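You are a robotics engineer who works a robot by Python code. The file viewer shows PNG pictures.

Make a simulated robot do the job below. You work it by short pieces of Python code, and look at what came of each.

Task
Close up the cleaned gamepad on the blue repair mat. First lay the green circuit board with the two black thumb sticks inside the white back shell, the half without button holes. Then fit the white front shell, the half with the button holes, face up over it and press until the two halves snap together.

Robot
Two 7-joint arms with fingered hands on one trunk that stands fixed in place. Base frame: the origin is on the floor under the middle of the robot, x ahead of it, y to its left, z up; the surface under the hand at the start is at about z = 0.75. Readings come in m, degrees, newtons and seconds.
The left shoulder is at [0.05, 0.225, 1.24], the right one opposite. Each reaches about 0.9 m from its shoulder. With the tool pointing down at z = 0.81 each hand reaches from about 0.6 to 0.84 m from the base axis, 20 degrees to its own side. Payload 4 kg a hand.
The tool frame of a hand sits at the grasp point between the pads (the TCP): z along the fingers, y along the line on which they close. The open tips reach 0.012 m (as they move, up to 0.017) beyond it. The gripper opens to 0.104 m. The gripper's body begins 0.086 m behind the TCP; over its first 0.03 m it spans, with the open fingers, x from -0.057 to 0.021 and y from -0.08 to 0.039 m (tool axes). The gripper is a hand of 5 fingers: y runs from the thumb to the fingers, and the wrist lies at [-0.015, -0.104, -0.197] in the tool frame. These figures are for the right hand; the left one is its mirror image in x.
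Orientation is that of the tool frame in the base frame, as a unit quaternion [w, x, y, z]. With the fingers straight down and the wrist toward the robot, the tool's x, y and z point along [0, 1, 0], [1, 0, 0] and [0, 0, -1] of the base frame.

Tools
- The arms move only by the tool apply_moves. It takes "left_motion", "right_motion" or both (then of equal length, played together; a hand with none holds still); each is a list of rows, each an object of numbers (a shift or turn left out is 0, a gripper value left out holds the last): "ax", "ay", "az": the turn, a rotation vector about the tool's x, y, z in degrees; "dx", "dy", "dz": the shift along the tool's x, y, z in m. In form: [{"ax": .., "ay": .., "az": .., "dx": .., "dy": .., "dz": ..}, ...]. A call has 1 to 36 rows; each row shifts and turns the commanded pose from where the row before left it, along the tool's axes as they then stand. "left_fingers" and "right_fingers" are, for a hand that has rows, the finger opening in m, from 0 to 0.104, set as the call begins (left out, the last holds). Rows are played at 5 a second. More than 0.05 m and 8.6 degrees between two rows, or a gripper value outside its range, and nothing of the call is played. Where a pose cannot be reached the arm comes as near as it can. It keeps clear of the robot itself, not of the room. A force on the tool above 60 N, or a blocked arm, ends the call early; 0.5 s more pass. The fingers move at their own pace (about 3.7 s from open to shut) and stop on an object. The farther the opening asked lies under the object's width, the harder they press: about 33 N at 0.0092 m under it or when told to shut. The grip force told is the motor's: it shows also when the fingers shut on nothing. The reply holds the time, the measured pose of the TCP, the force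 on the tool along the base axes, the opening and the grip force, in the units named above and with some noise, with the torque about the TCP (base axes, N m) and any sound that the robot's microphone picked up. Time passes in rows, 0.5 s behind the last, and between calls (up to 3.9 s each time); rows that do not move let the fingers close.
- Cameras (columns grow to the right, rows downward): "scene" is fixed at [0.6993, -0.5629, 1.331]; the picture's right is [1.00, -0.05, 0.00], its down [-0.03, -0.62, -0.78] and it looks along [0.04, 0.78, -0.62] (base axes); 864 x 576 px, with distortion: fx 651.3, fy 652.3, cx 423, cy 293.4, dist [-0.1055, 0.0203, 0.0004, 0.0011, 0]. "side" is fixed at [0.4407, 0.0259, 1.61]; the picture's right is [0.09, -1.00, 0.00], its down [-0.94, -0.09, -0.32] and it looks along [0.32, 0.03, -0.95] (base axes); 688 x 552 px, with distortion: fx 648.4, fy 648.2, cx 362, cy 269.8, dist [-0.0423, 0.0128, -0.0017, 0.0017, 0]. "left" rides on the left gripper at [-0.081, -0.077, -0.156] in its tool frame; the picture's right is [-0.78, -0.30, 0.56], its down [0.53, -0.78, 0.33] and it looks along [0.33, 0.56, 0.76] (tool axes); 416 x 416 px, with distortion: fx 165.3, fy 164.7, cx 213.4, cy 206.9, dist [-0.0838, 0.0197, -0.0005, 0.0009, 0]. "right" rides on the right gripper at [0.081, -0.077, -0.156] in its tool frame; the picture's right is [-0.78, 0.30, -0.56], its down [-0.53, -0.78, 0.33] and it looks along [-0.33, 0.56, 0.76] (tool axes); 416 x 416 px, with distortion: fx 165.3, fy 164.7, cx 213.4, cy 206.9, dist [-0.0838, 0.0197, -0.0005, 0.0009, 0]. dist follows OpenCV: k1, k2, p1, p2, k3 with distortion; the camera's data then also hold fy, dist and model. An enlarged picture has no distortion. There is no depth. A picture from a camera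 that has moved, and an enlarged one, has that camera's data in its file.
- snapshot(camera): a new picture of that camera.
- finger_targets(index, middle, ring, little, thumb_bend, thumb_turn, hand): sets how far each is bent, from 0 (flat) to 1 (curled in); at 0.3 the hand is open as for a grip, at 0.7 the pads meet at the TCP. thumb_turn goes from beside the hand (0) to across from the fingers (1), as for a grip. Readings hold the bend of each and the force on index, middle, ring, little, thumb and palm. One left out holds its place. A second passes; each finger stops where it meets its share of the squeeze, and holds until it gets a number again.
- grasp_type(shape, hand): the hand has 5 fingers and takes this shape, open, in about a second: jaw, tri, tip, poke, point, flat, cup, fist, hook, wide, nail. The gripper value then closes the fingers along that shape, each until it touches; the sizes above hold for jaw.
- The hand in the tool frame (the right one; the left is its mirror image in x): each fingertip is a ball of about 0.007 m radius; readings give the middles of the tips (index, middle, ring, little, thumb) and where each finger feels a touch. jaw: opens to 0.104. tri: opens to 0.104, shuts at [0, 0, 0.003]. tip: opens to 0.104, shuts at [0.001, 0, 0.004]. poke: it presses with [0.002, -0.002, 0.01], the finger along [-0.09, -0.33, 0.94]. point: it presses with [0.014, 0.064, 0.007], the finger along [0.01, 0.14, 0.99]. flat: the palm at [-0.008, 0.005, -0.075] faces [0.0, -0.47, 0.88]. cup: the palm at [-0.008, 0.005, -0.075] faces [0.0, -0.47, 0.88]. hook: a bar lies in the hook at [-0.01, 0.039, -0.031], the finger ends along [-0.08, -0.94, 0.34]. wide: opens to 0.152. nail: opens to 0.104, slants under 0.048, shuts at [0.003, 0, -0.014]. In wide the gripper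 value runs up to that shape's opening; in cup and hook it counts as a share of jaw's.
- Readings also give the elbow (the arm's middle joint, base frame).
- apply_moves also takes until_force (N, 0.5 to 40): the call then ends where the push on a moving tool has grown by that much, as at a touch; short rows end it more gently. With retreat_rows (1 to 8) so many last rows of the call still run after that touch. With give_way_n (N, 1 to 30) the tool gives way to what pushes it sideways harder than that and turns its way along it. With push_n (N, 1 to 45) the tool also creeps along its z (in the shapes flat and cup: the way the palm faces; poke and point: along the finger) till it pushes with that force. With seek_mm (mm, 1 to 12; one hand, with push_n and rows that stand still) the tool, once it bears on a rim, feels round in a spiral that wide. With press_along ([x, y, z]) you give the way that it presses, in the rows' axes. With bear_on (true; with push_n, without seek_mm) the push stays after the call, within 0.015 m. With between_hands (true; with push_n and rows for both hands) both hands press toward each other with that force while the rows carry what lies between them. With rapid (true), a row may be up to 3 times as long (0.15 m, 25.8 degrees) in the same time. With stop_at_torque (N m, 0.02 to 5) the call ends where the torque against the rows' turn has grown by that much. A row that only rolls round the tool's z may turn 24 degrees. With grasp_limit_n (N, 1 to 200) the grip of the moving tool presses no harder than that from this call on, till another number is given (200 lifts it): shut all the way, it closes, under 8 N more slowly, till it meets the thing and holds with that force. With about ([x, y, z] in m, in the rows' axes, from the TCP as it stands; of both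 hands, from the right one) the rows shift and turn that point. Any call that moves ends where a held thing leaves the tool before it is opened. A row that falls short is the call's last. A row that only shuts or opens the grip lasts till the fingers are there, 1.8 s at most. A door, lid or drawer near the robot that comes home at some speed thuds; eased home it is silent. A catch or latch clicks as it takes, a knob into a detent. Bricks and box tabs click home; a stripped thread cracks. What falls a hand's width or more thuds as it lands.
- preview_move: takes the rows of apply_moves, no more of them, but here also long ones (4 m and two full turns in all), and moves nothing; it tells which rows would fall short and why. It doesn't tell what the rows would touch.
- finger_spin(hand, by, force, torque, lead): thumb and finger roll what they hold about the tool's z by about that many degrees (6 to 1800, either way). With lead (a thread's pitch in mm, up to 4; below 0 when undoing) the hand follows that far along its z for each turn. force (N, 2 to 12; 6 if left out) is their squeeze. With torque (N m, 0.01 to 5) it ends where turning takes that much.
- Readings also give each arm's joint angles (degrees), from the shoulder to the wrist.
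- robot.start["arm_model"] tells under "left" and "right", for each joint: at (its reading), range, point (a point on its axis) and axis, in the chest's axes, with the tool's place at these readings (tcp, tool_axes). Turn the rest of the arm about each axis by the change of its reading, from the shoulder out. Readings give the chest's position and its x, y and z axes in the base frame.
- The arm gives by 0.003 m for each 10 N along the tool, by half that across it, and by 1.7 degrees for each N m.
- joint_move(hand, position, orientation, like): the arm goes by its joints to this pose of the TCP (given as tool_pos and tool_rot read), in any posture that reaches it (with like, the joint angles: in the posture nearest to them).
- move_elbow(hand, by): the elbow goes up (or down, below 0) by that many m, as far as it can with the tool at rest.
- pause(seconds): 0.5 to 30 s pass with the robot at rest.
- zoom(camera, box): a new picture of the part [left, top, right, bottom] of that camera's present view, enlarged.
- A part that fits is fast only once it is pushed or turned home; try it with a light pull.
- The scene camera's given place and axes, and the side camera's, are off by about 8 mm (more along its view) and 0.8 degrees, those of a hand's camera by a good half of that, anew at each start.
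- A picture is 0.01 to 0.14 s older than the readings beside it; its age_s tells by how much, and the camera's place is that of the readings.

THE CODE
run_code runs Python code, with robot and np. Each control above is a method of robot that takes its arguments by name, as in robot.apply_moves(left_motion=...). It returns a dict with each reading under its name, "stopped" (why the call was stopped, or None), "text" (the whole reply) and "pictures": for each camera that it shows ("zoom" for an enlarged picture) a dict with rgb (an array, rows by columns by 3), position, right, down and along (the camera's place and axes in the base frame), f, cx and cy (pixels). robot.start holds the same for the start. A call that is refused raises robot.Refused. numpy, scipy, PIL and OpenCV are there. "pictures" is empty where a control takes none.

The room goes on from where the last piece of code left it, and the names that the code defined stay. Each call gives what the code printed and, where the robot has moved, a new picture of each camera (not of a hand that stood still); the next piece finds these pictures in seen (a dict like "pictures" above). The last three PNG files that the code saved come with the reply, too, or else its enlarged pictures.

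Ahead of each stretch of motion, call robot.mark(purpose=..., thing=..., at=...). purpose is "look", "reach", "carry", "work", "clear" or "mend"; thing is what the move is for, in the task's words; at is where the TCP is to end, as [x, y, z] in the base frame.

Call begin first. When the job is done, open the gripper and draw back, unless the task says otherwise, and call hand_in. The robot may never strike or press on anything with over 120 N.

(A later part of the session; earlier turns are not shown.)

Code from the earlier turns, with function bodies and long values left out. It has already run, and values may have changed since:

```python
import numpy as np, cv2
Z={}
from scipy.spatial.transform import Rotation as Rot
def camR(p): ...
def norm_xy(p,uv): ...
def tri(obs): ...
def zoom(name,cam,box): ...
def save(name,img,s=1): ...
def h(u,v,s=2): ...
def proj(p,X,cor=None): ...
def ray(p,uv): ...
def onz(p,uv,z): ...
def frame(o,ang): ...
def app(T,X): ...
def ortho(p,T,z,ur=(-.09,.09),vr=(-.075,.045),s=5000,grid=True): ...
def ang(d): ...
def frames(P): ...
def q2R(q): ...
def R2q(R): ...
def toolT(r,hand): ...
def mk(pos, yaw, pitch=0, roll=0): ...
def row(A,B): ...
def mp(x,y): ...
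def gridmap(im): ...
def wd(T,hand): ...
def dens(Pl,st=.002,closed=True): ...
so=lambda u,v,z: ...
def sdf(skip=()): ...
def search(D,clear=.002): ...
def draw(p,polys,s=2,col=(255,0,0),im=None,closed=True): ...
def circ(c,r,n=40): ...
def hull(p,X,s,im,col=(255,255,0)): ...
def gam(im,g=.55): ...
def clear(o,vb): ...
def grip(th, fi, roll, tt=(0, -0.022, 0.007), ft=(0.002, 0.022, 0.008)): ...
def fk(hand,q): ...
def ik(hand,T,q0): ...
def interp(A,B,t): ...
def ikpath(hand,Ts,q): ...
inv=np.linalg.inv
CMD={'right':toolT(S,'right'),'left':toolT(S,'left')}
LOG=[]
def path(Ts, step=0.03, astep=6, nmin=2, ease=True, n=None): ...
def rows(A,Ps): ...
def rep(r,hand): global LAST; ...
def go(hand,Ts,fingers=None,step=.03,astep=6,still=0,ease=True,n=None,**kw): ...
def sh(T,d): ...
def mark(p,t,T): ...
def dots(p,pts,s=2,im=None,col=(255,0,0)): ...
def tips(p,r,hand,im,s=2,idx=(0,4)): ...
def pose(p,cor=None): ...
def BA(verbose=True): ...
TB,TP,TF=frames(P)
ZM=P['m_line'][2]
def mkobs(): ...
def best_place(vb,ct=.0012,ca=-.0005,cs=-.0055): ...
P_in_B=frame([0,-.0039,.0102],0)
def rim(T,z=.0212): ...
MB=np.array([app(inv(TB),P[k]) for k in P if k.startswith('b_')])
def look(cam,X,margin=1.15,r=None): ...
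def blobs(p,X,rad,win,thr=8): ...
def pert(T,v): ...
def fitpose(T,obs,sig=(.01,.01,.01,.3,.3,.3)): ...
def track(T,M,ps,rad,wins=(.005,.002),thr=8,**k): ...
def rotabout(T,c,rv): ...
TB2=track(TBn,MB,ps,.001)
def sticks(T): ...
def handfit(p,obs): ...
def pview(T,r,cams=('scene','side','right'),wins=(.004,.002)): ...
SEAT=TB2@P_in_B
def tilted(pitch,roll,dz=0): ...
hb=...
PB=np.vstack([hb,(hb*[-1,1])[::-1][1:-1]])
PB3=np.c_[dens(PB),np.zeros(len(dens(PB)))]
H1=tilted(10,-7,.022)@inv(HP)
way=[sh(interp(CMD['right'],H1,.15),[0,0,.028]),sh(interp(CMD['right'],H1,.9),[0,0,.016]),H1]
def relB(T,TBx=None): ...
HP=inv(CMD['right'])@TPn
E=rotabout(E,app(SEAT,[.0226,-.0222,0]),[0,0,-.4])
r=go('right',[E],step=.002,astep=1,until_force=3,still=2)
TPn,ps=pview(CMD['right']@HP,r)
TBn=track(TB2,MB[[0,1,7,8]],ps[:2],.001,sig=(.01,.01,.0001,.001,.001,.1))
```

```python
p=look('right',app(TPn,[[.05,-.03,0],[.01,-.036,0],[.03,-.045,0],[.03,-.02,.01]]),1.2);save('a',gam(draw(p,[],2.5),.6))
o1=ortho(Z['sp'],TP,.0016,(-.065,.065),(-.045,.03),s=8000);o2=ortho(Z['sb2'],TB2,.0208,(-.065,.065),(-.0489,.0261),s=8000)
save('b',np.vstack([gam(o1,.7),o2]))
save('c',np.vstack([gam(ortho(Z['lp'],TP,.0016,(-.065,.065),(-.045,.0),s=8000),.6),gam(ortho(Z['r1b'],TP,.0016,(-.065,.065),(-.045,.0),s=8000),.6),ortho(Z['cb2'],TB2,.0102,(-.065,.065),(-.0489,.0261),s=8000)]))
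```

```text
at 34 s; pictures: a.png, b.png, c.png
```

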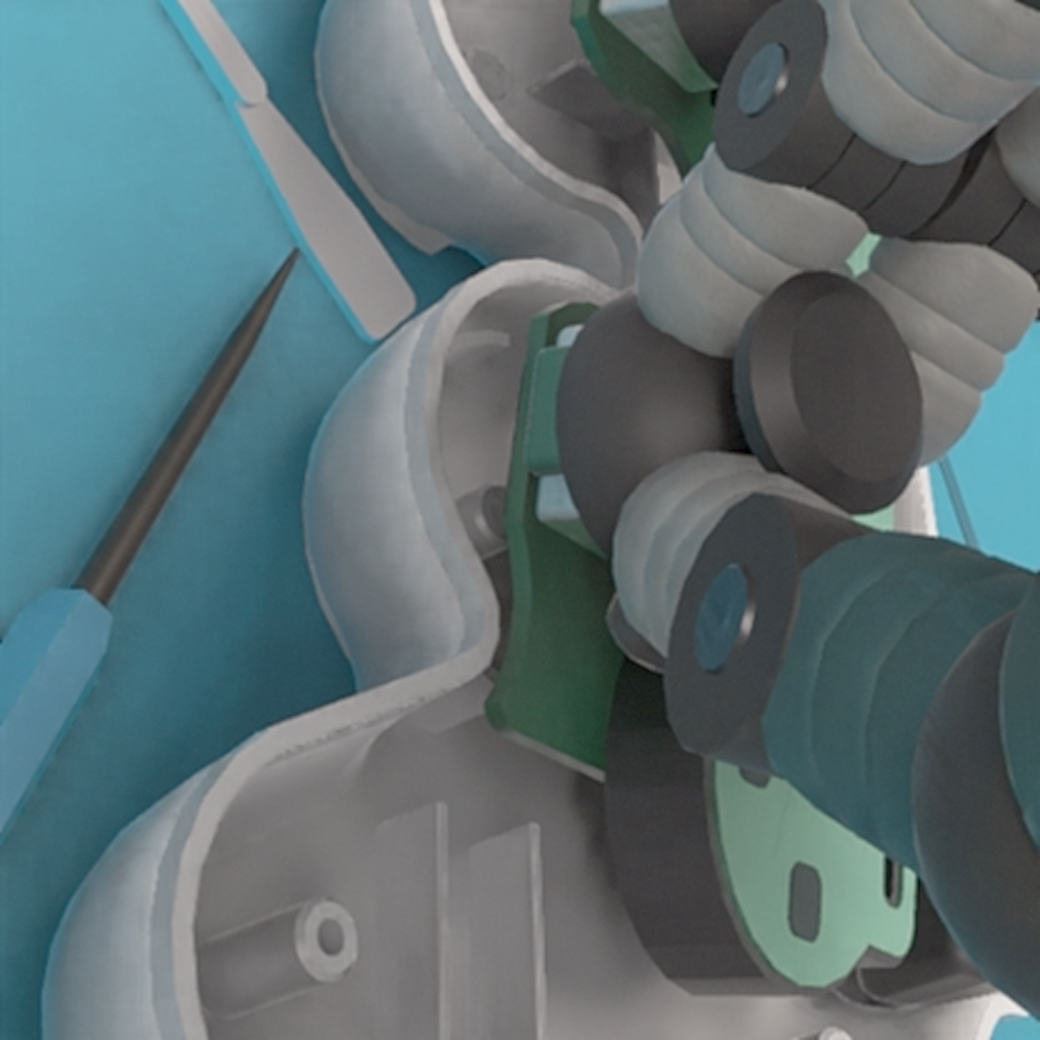

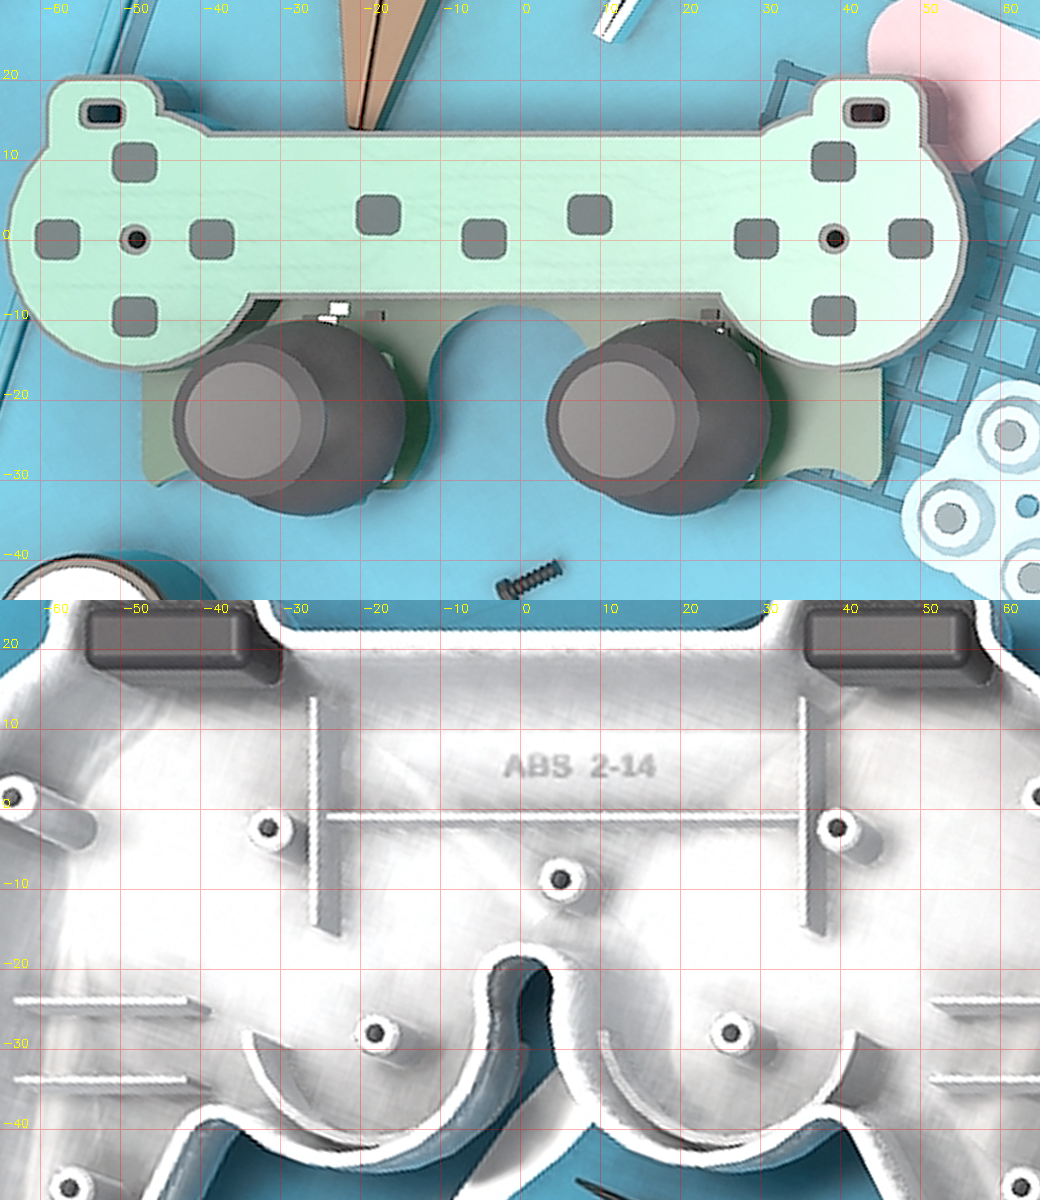

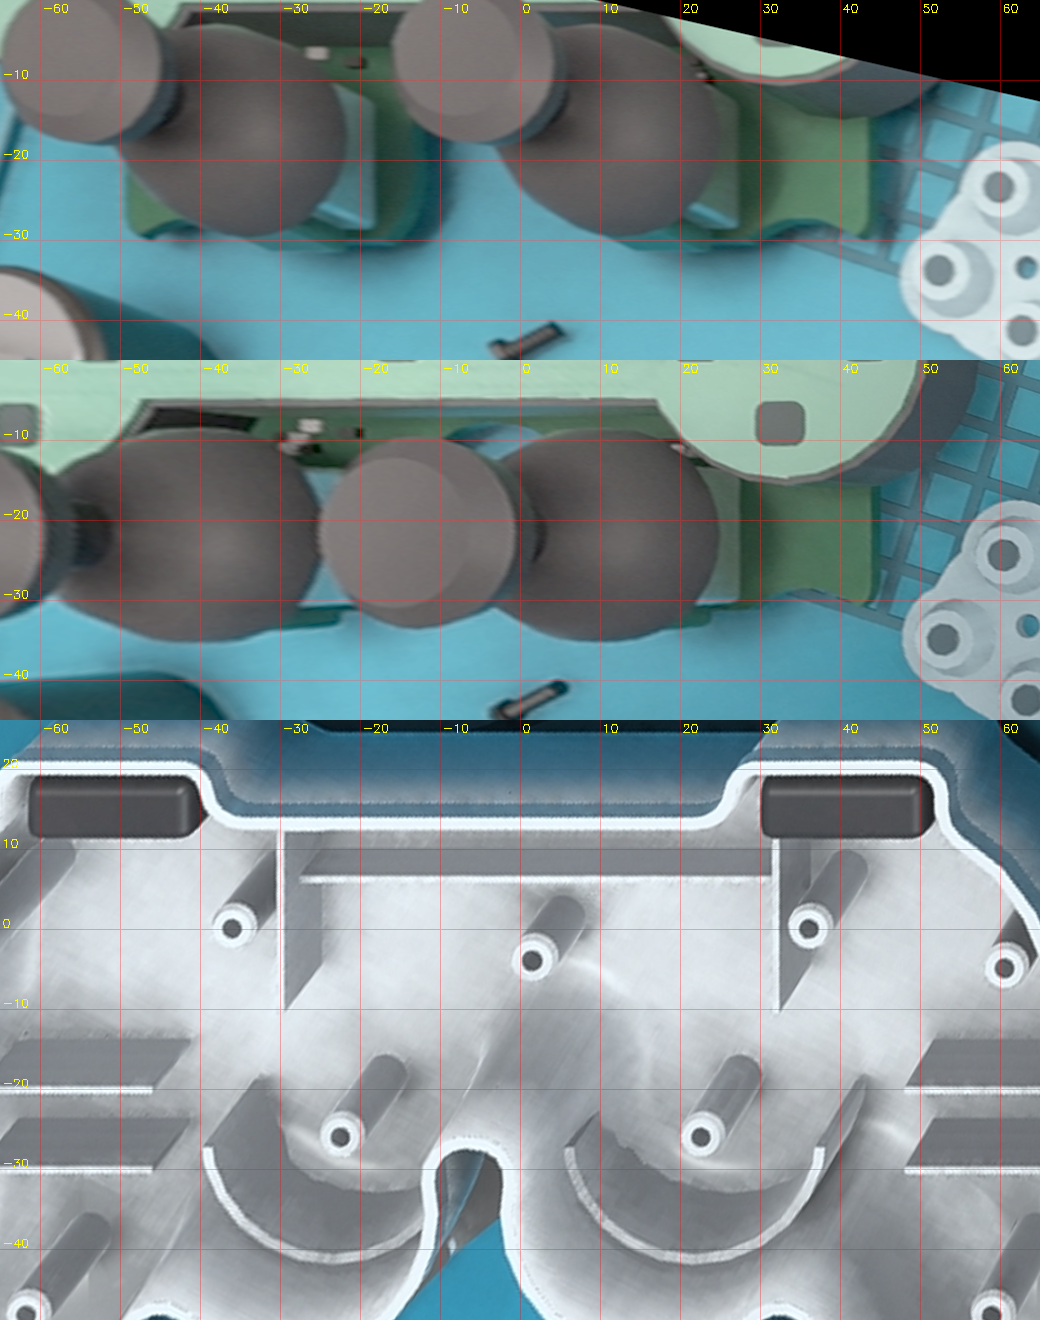

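```python
r=robot.pause(seconds=.8);rep(r,'right');print(r['text'][-900:])
TPn,ps=pview(TPn,r);A=relB(TPn,TBn)
```

```text
stop: None | pos [0.7785 0.008  0.7974] err mm [-0.1  0.  -0.1] deg [0. 0. 0.] wd 0.6746
   force [0.0, 1.0, 1.5]
   ft_torque [-0.04, 0.05, 0.0]
   gripper_width 0.0091
   gripper_force 14.8
   bend [0.69, 0.7, 1.0, 1.0, 0.65, 1.0]
   finger forces [8.0, 10.5, 0.0, 0.0, 13.3, 0.0]
   fingertips [[0.0078, 0.0088, 0.0029], [-0.0097, 0.0083, 0.0038], [-0.0253, -0.0043, -0.0648], [-0.0361, -0.0048, -0.0713], [0.0004, -0.0116, 0.0021]]
   joint angles [61.5, -8.4, -81.8, 22.9, 9.1, -31.5, 61.8]
  * left_mean force [0.02, -0.25, 0.48]
  * right_mean force [0.03, 0.0, 0.82]
  * right_touch [[0.0062, 0.0062, 0.0024], [-0.0059, 0.0053, 0.005], None, None, [-0.0003, -0.008, 0.0031]]
   tips [[0.7866, 0.0169, 0.796], [0.7888, -0.0004, 0.798], [0.7566, -0.0098, 0.8611], [0.7554, -0.0197, 0.8689], [0.7683, 0.006, 0.7918]]
[23.8, 20.0, -5.1, 109.1, 18.2, -93.3, 11.0]
left_elbow: [0.1987, 0.3435, 0.9471]
right_tool_pos: [0.7785, 0.008, 0.7974]
right_tool_rot: [0.166, 0.637, 0.75, 0.062]
right_force: [0.0, 1.0, 1.5]
right_mean force: [0.03, 0.0, 0.82]
right_ft_torque: [-0.04, 0.05, 0.0]
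right_gripper_width: 0.0091
right_gripper_force: 14.8
right_shape: tri
right_bend: [0.69, 0.7, 1.0, 1.0, 0.65, 1.0]
right_finger forces: [8.0, 10.5, 0.0, 0.0, 13.3, 0.0]
right_fingertips: [[0.0078, 0.0088, 0.0029], [-0.0097, 0.0083, 0.0038], [-0.0253, -0.0043, -0.0648], [-0.0361, -0.0048, -0.0713], [0.0004, -0.0116, 0.0021]]
right_touch: [[0.0062, 0.0062, 0.0024], [-0.0059, 0.0053, 0.005], -, -, [-0.0003, -0.008, 0.0031]]
right_joint angles: [61.5, -8.4, -81.8, 22.9, 9.1, -31.5, 61.8]
right_elbow: [0.3534, -0.156, 1.0818]
chest position: [0.0001, -0.0004, 1.2406]
chest axes: [[1.0, 0.0, 0.0], [0.0, 1.0, 0.0], [0.0, 0.0, 1.0]]
fit [ 0.8123 -0.0009  0.7738] ypr [-157.05   10.04  -11.53] [0.8 0.6 0.1 1.1 0.2 1.  0.5 0.3 0.2 0.9 0.5 2.4 0.9 1.2 1.6 0.9]
in shell mm [ 0.1 -7.1 18.9] ypr [ -1.44  10.02 -11.68]
at 35 s; pictures: scene, side, a.png, b.png, c.png
```

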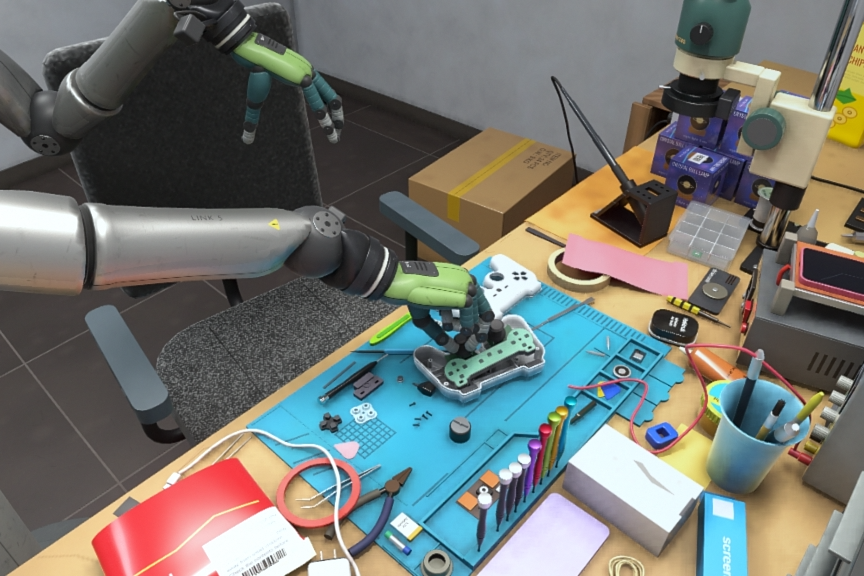

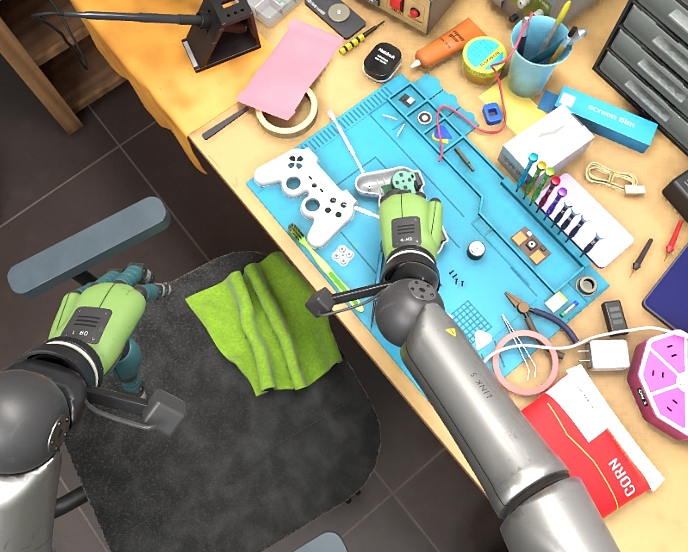

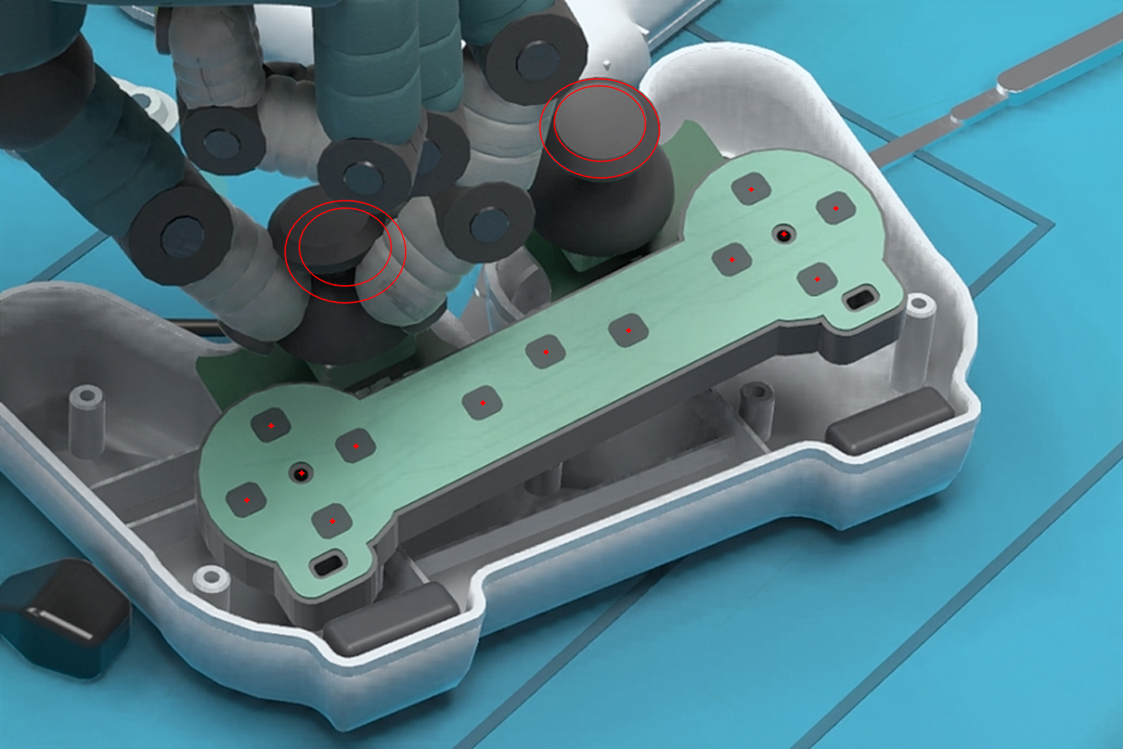

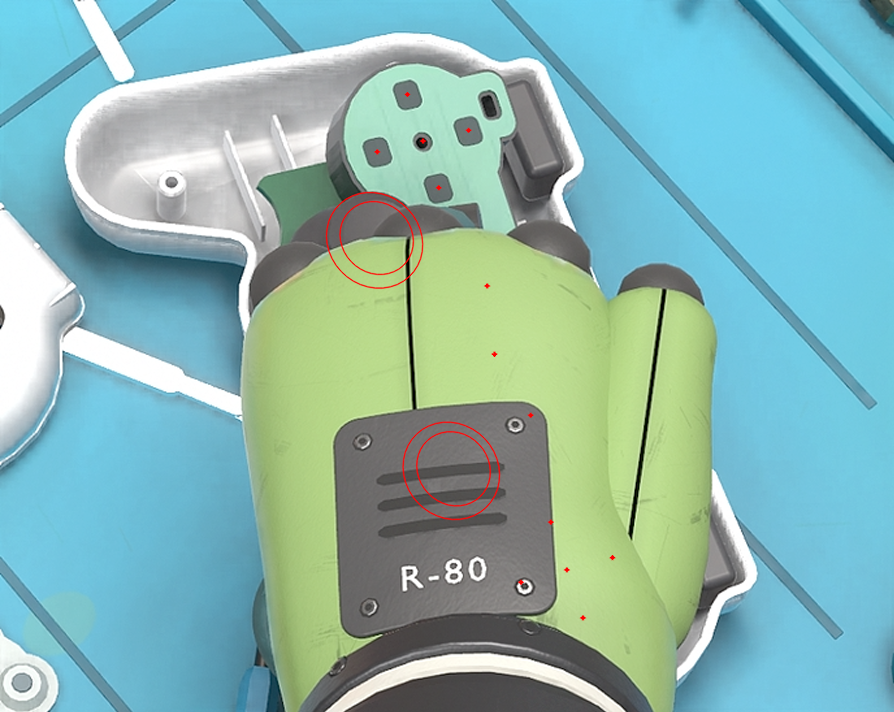

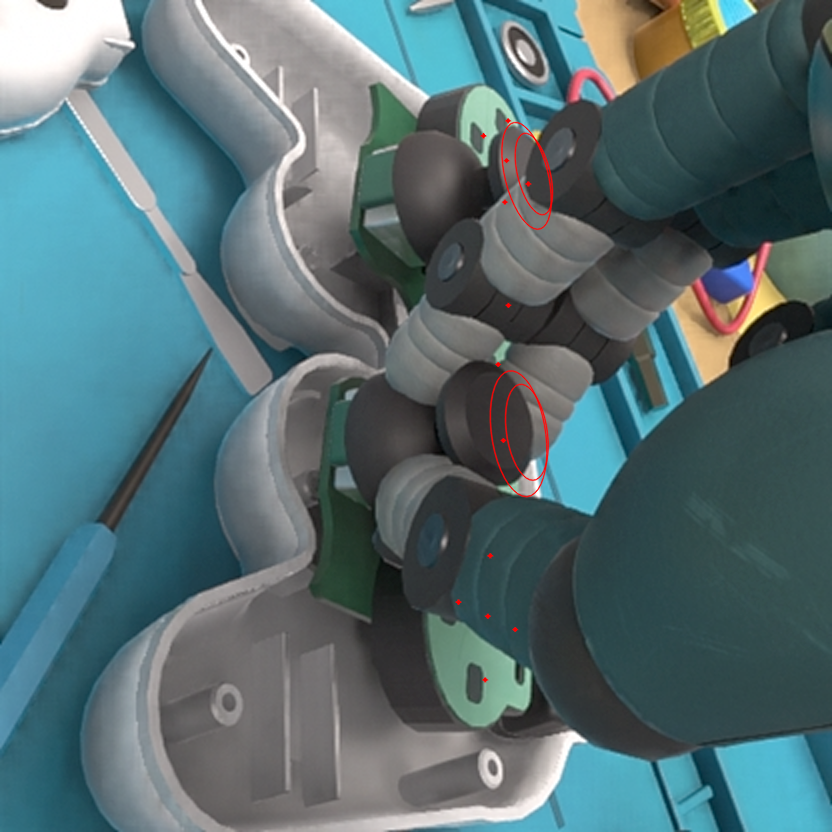

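```python
print([ (l['right_tool_pos']) for l in LOG[-3:]])
C0=CMD['right'].copy();vv=TB2[:3,1];uu=TB2[:3,0]
C1=rotabout(C0,app(TPn,[.0226,-.0222,.013]),[0,0,1.2])
w1=sh(C1,vv*.0012+[0,0,.003]);w2=sh(C1,vv*.0022+[0,0,.002]);E=sh(C1,vv*.0018+[0,0,-.0045]);print(wd(E,'right'))
r=go('right',[w1,w2,E],step=.002,astep=1,until_force=3,still=2)
TPn,ps=pview(CMD['right']@inv(C0)@TPn,r)
TBn=track(TB2,MB[[0,1,7,8]],ps[:2],.001,sig=(.01,.01,.0001,.001,.001,.1))
A=relB(TPn,TBn)
```

```text
[[0.7779, 0.0085, 0.799], [0.7786, 0.008, 0.7975], [0.7785, 0.008, 0.7974]]
0.6756947342403864
stop: None | pos [0.7807 0.0059 0.7934] err mm [ 1.4 -0.4  0.4] deg [-0.02  0.08 -0.13] wd 0.6768
   force [0.3, 0.2, -1.3]
   ft_torque [-0.03, 0.02, -0.02]
   gripper_width 0.0092
   gripper_force 15.1
   bend [0.7, 0.7, 1.0, 1.0, 0.65, 1.0]
   finger forces [7.1, 11.1, 0.1, 0.0, 12.7, 0.0]
   fingertips [[0.0087, 0.0078, 0.0031], [-0.0097, 0.0083, 0.0038], [-0.0253, -0.0043, -0.0648], [-0.0361, -0.0048, -0.0713], [-0.0019, -0.0119, 0.0019]]
   joint angles [61.4, -8.5, -81.6, 21.6, 9.8, -29.5, 60.1]
  * left_mean force [-0.24, 0.29, 0.23]
  * right_mean force [0.06, -0.06, -0.38]
  * right_touch [[0.0044, 0.0065, 0.0021], [-0.0058, 0.0046, 0.004], None, None, [-0.0015, -0.0083, 0.0028]]
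  * right joints allow a turn about the tool's z of [10.0, -10.0]
   tips [[0.7877, 0.0156, 0.7914], [0.7912, -0.0023, 0.794], [0.7592, -0.0123, 0.8572], [0.7582, -0.0222, 0.8649], [0.7705, 0.0015, 0.7883]]
fit [ 0.8137 -0.0032  0.7723] ypr [-152.89    9.93   -2.93] [1.1 0.7 0.1 1.1 0.4 0.7 0.3 0.5 0.2 1.  0.6 1.  1.2 1.5 0.8]
fit [ 0.8155 -0.0077  0.7548] ypr [-155.18    0.03    0.15] [0.4 0.3 0.5 0.5 0.1 7.5]
in shell mm [-0.3 -4.8 17.5] ypr [ 2.27  9.91 -3.08]
at 37 s; pictures: scene, right, side, a.png, b.png, c.png
```

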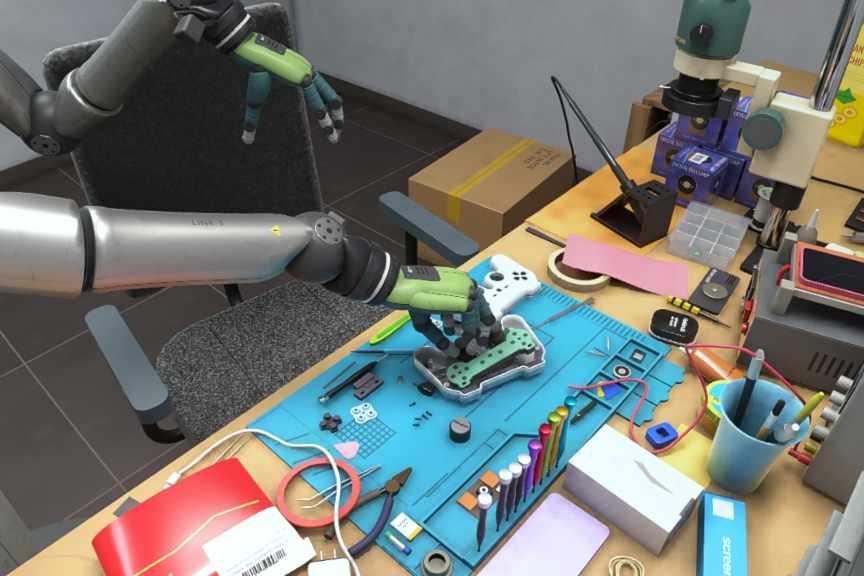

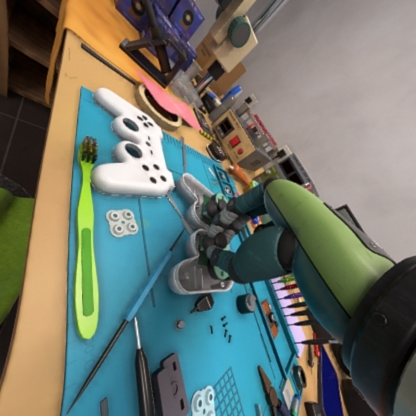

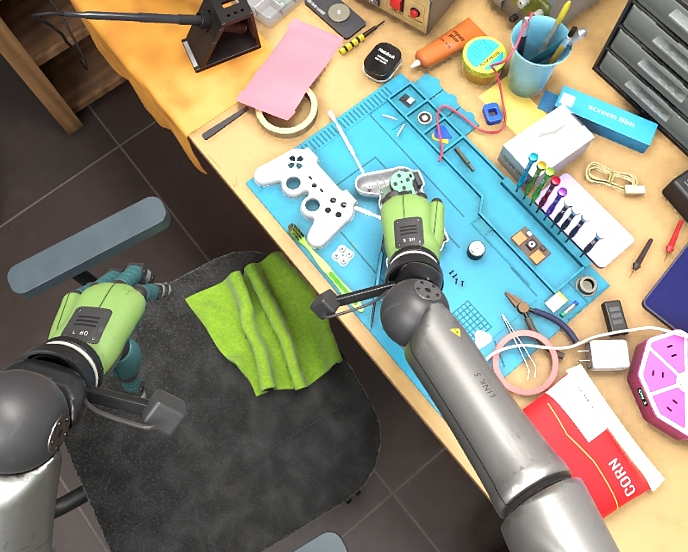

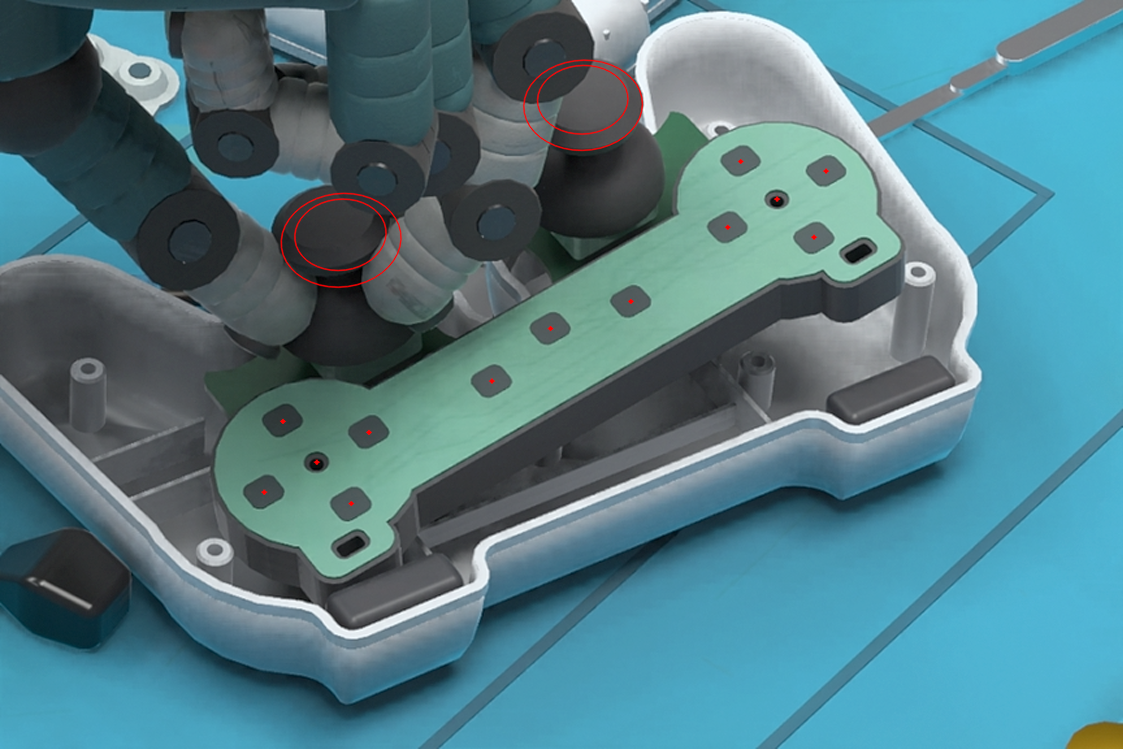

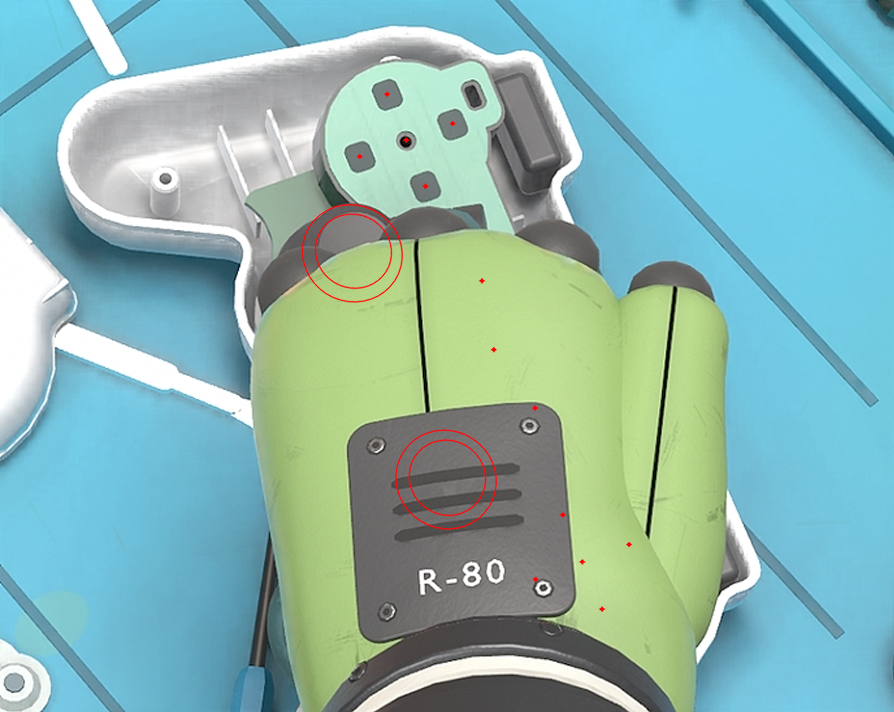

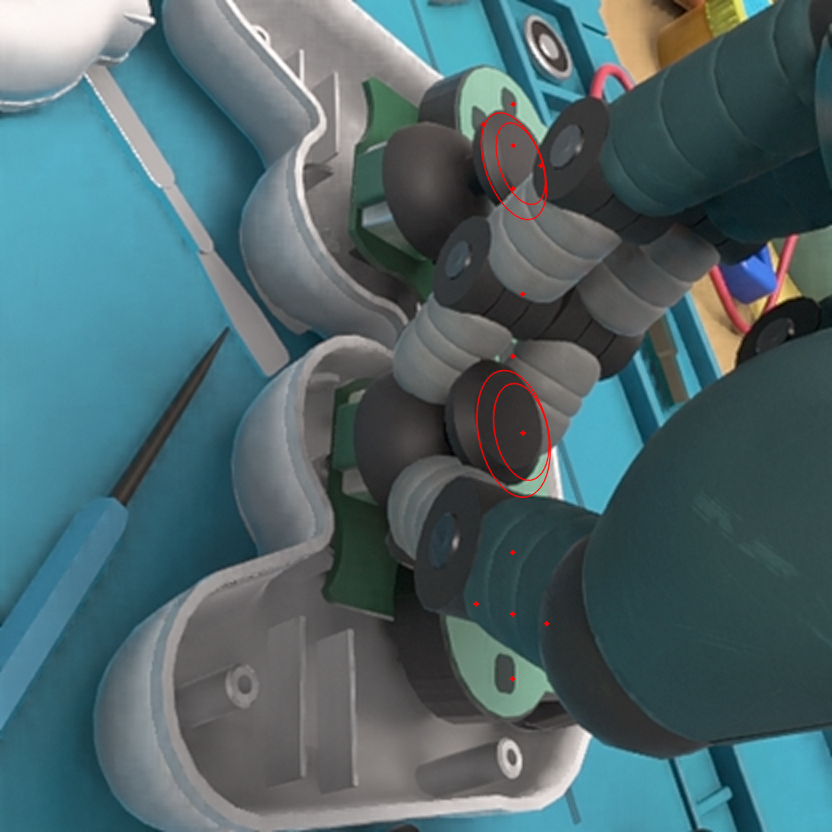

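```python
C0=CMD['right'].copy()
E=sh(rotabout(C0,app(TPn,[.032,-.0222,.013]),[0,0,-2.3]),[0,0,-.001]+uu*.0006);print(wd(E,'right'))
r=go('right',[E],step=.001,astep=1,until_force=4)
TPn,ps=pview(CMD['right']@inv(C0)@TPn,r)
TBn=track(TB2,MB[[0,1,7,8]],ps[:2],.001,sig=(.01,.01,.0001,.001,.001,.1))
A=relB(TPn,TBn)
```

```text
0.677460398690078
stop: None | pos [0.7778 0.0057 0.792 ] err mm [-1.2 -0.1 -0. ] deg [-0.02  0.09  0.18] wd 0.6764
   force [-0.7, 0.0, -0.7]
   ft_torque [-0.04, 0.02, 0.01]
   gripper_width 0.0092
   gripper_force 15.0
   bend [0.7, 0.7, 1.0, 1.0, 0.65, 1.0]
   finger forces [7.1, 11.4, 0.1, 0.1, 12.8, 0.1]
   fingertips [[0.0087, 0.0078, 0.0031], [-0.0097, 0.0083, 0.0038], [-0.0253, -0.0043, -0.0648], [-0.0361, -0.0048, -0.0713], [-0.0019, -0.0119, 0.0019]]
   joint angles [61.3, -9.5, -81.5, 20.2, 8.6, -30.7, 62.2]
  * right_touch [[0.0047, 0.0058, 0.0021], [-0.0064, 0.0051, 0.0049], None, None, [-0.0012, -0.0089, 0.0027]]
  * right joints allow a turn about the tool's z of [10.0, -10.0]
   tips [[0.7851, 0.0151, 0.79], [0.788, -0.0029, 0.7926], [0.7557, -0.0117, 0.8558], [0.7544, -0.0216, 0.8635], [0.7675, 0.0016, 0.7869]]
fit [ 0.8125 -0.0051  0.7718] ypr [-154.42    9.77   -1.33] [1.  0.8 0.1 0.9 0.4 0.7 0.2 0.3 0.2 0.9 1.  1.  1.1 1.3 0.7]
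fit [ 0.8155 -0.0077  0.7548] ypr [-155.05    0.03    0.15] [0.8 0.1 0.1 0.8 0.3 0.6]
in shell mm [ 1.7 -3.6 17. ] ypr [ 0.6   9.74 -1.48]
at 38 s; pictures: scene, side, a.png, b.png, c.png
```

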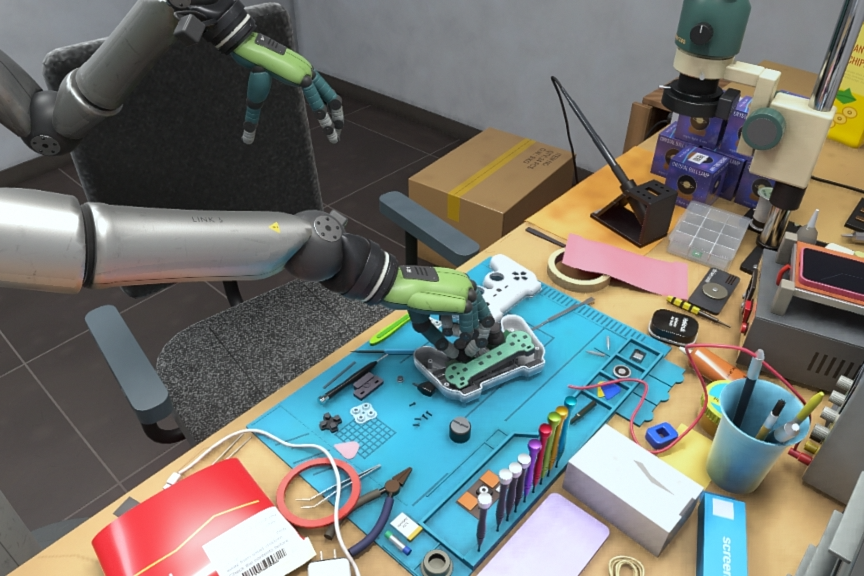

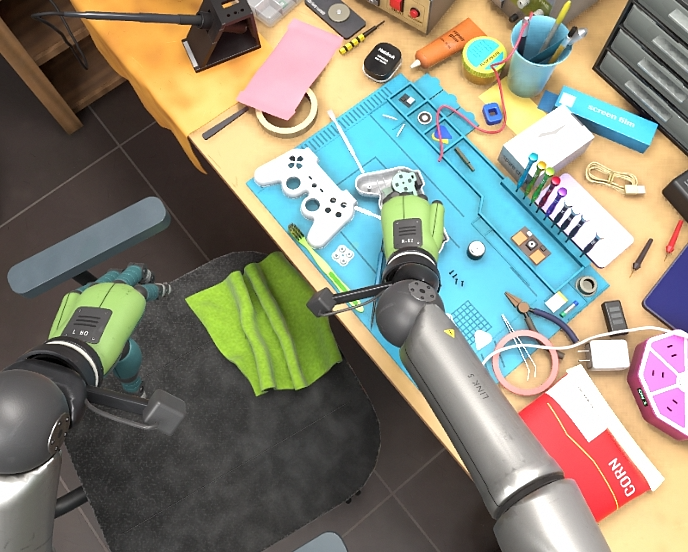

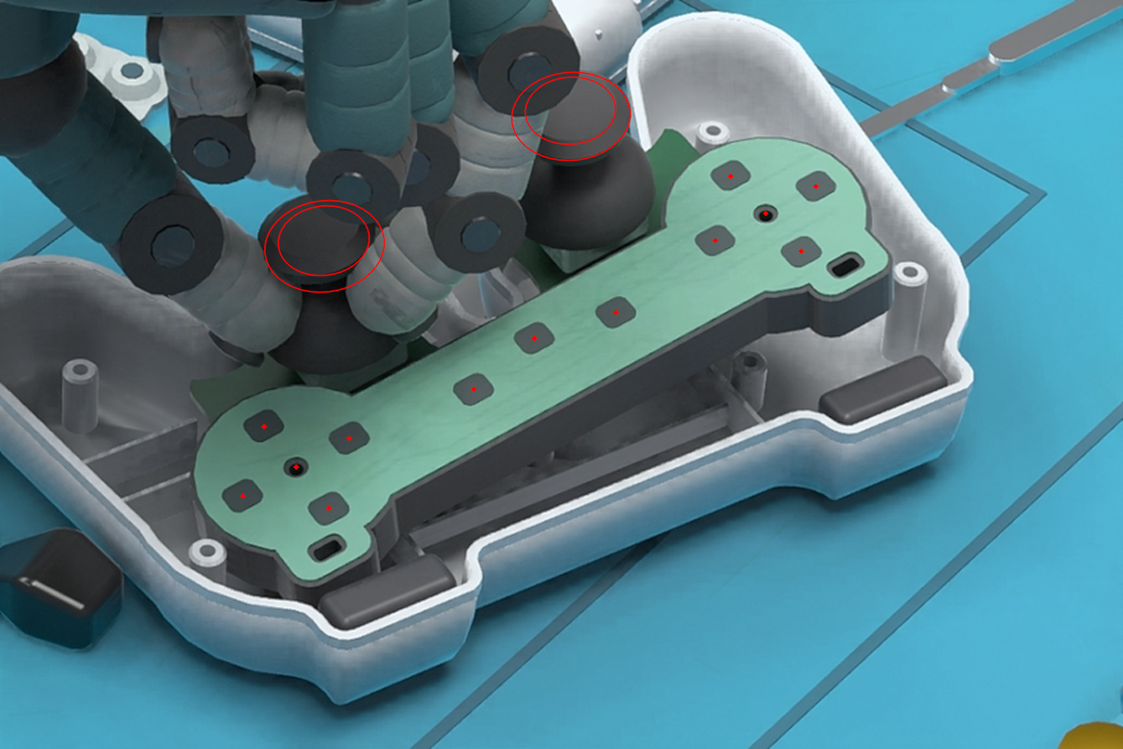

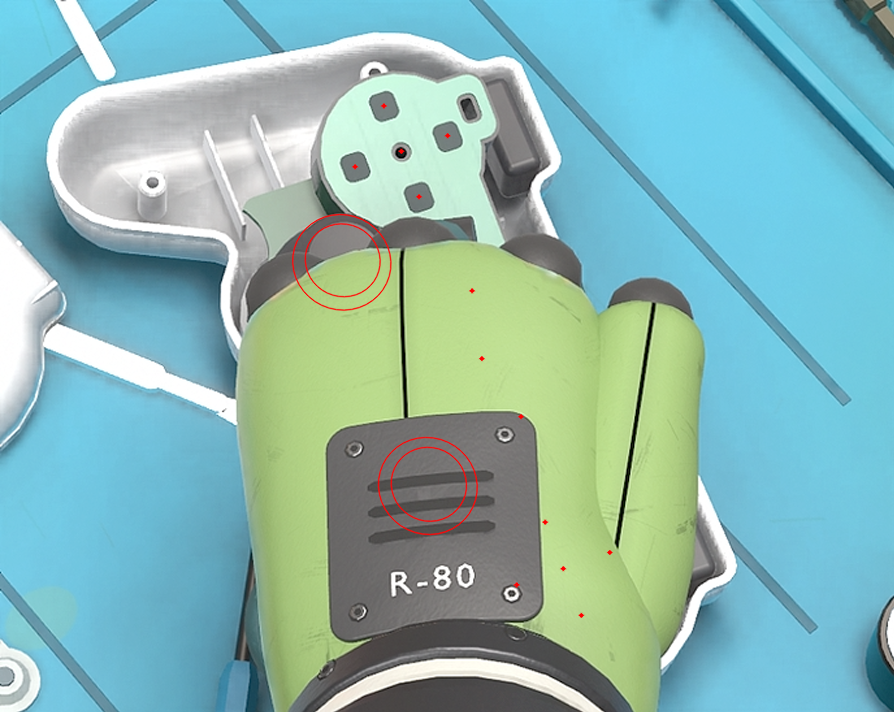

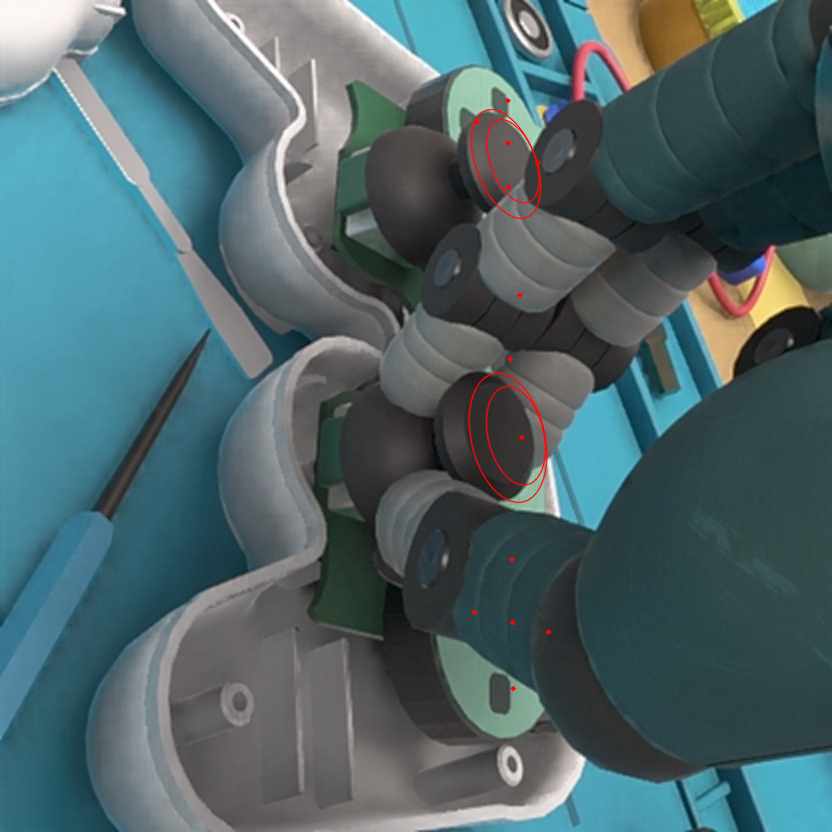

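```python
r=go('right',[],fingers=.022,still=3)
TB2=TBn.copy();SEAT=TB2@P_in_B
TPn,ps=pview(SEAT,r)
TBn=track(TB2,MB[[0,1,7,8]],ps[:2],.001,sig=(.01,.01,.0001,.001,.001,.1))
A=relB(TPn,TBn)
```

```text
stop: None | pos [0.7779 0.0058 0.7921] err mm [-1.1 -0.   0.1] deg [-0.03  0.11  0.25] wd 0.6764
   force [-0.1, -0.4, -0.5]
   ft_torque [0.0, -0.02, 0.02]
   gripper_width 0.024
   gripper_force 0.0
   bend [0.62, 0.62, 0.96, 0.97, 0.61, 1.0]
   finger forces [0.0, 0.1, 0.1, 0.0, 0.1, 0.0]
   fingertips [[0.0089, 0.0182, 0.0032], [-0.0091, 0.0174, 0.0037], [-0.025, -0.0082, -0.0572], [-0.036, -0.0089, -0.0626], [-0.0003, -0.0182, 0.0033]]
   joint angles [61.3, -9.5, -81.5, 20.2, 8.6, -30.7, 62.2]
  * left_mean force [-0.19, -0.07, 0.07]
  * right_mean force [-0.06, -0.17, -0.11]
  * right joints allow a turn about the tool's z of [10.0, -10.0]
   tips [[0.795, 0.0171, 0.7931], [0.7965, -0.0007, 0.7954], [0.7546, -0.0129, 0.8475], [0.7535, -0.0231, 0.8542], [0.7619, 0.0021, 0.7835]]
fit [ 0.8133 -0.0071  0.7674] ypr [-156.91    3.42    2.7 ] [1.  0.2 0.  1.3 0.5 0.6 0.6 0.1 0.4 0.8 1.5 1.  0.6 1.4]
fit [ 0.8155 -0.0077  0.7548] ypr [-155.09    0.03    0.14] [0.9 0.1 0.3 0.8 0.3 1. ]
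in shell mm [ 1.7 -1.4 12.6] ypr [-1.82  3.38  2.56]
at 40 s; pictures: scene, right, side, a.png, b.png, c.png
```

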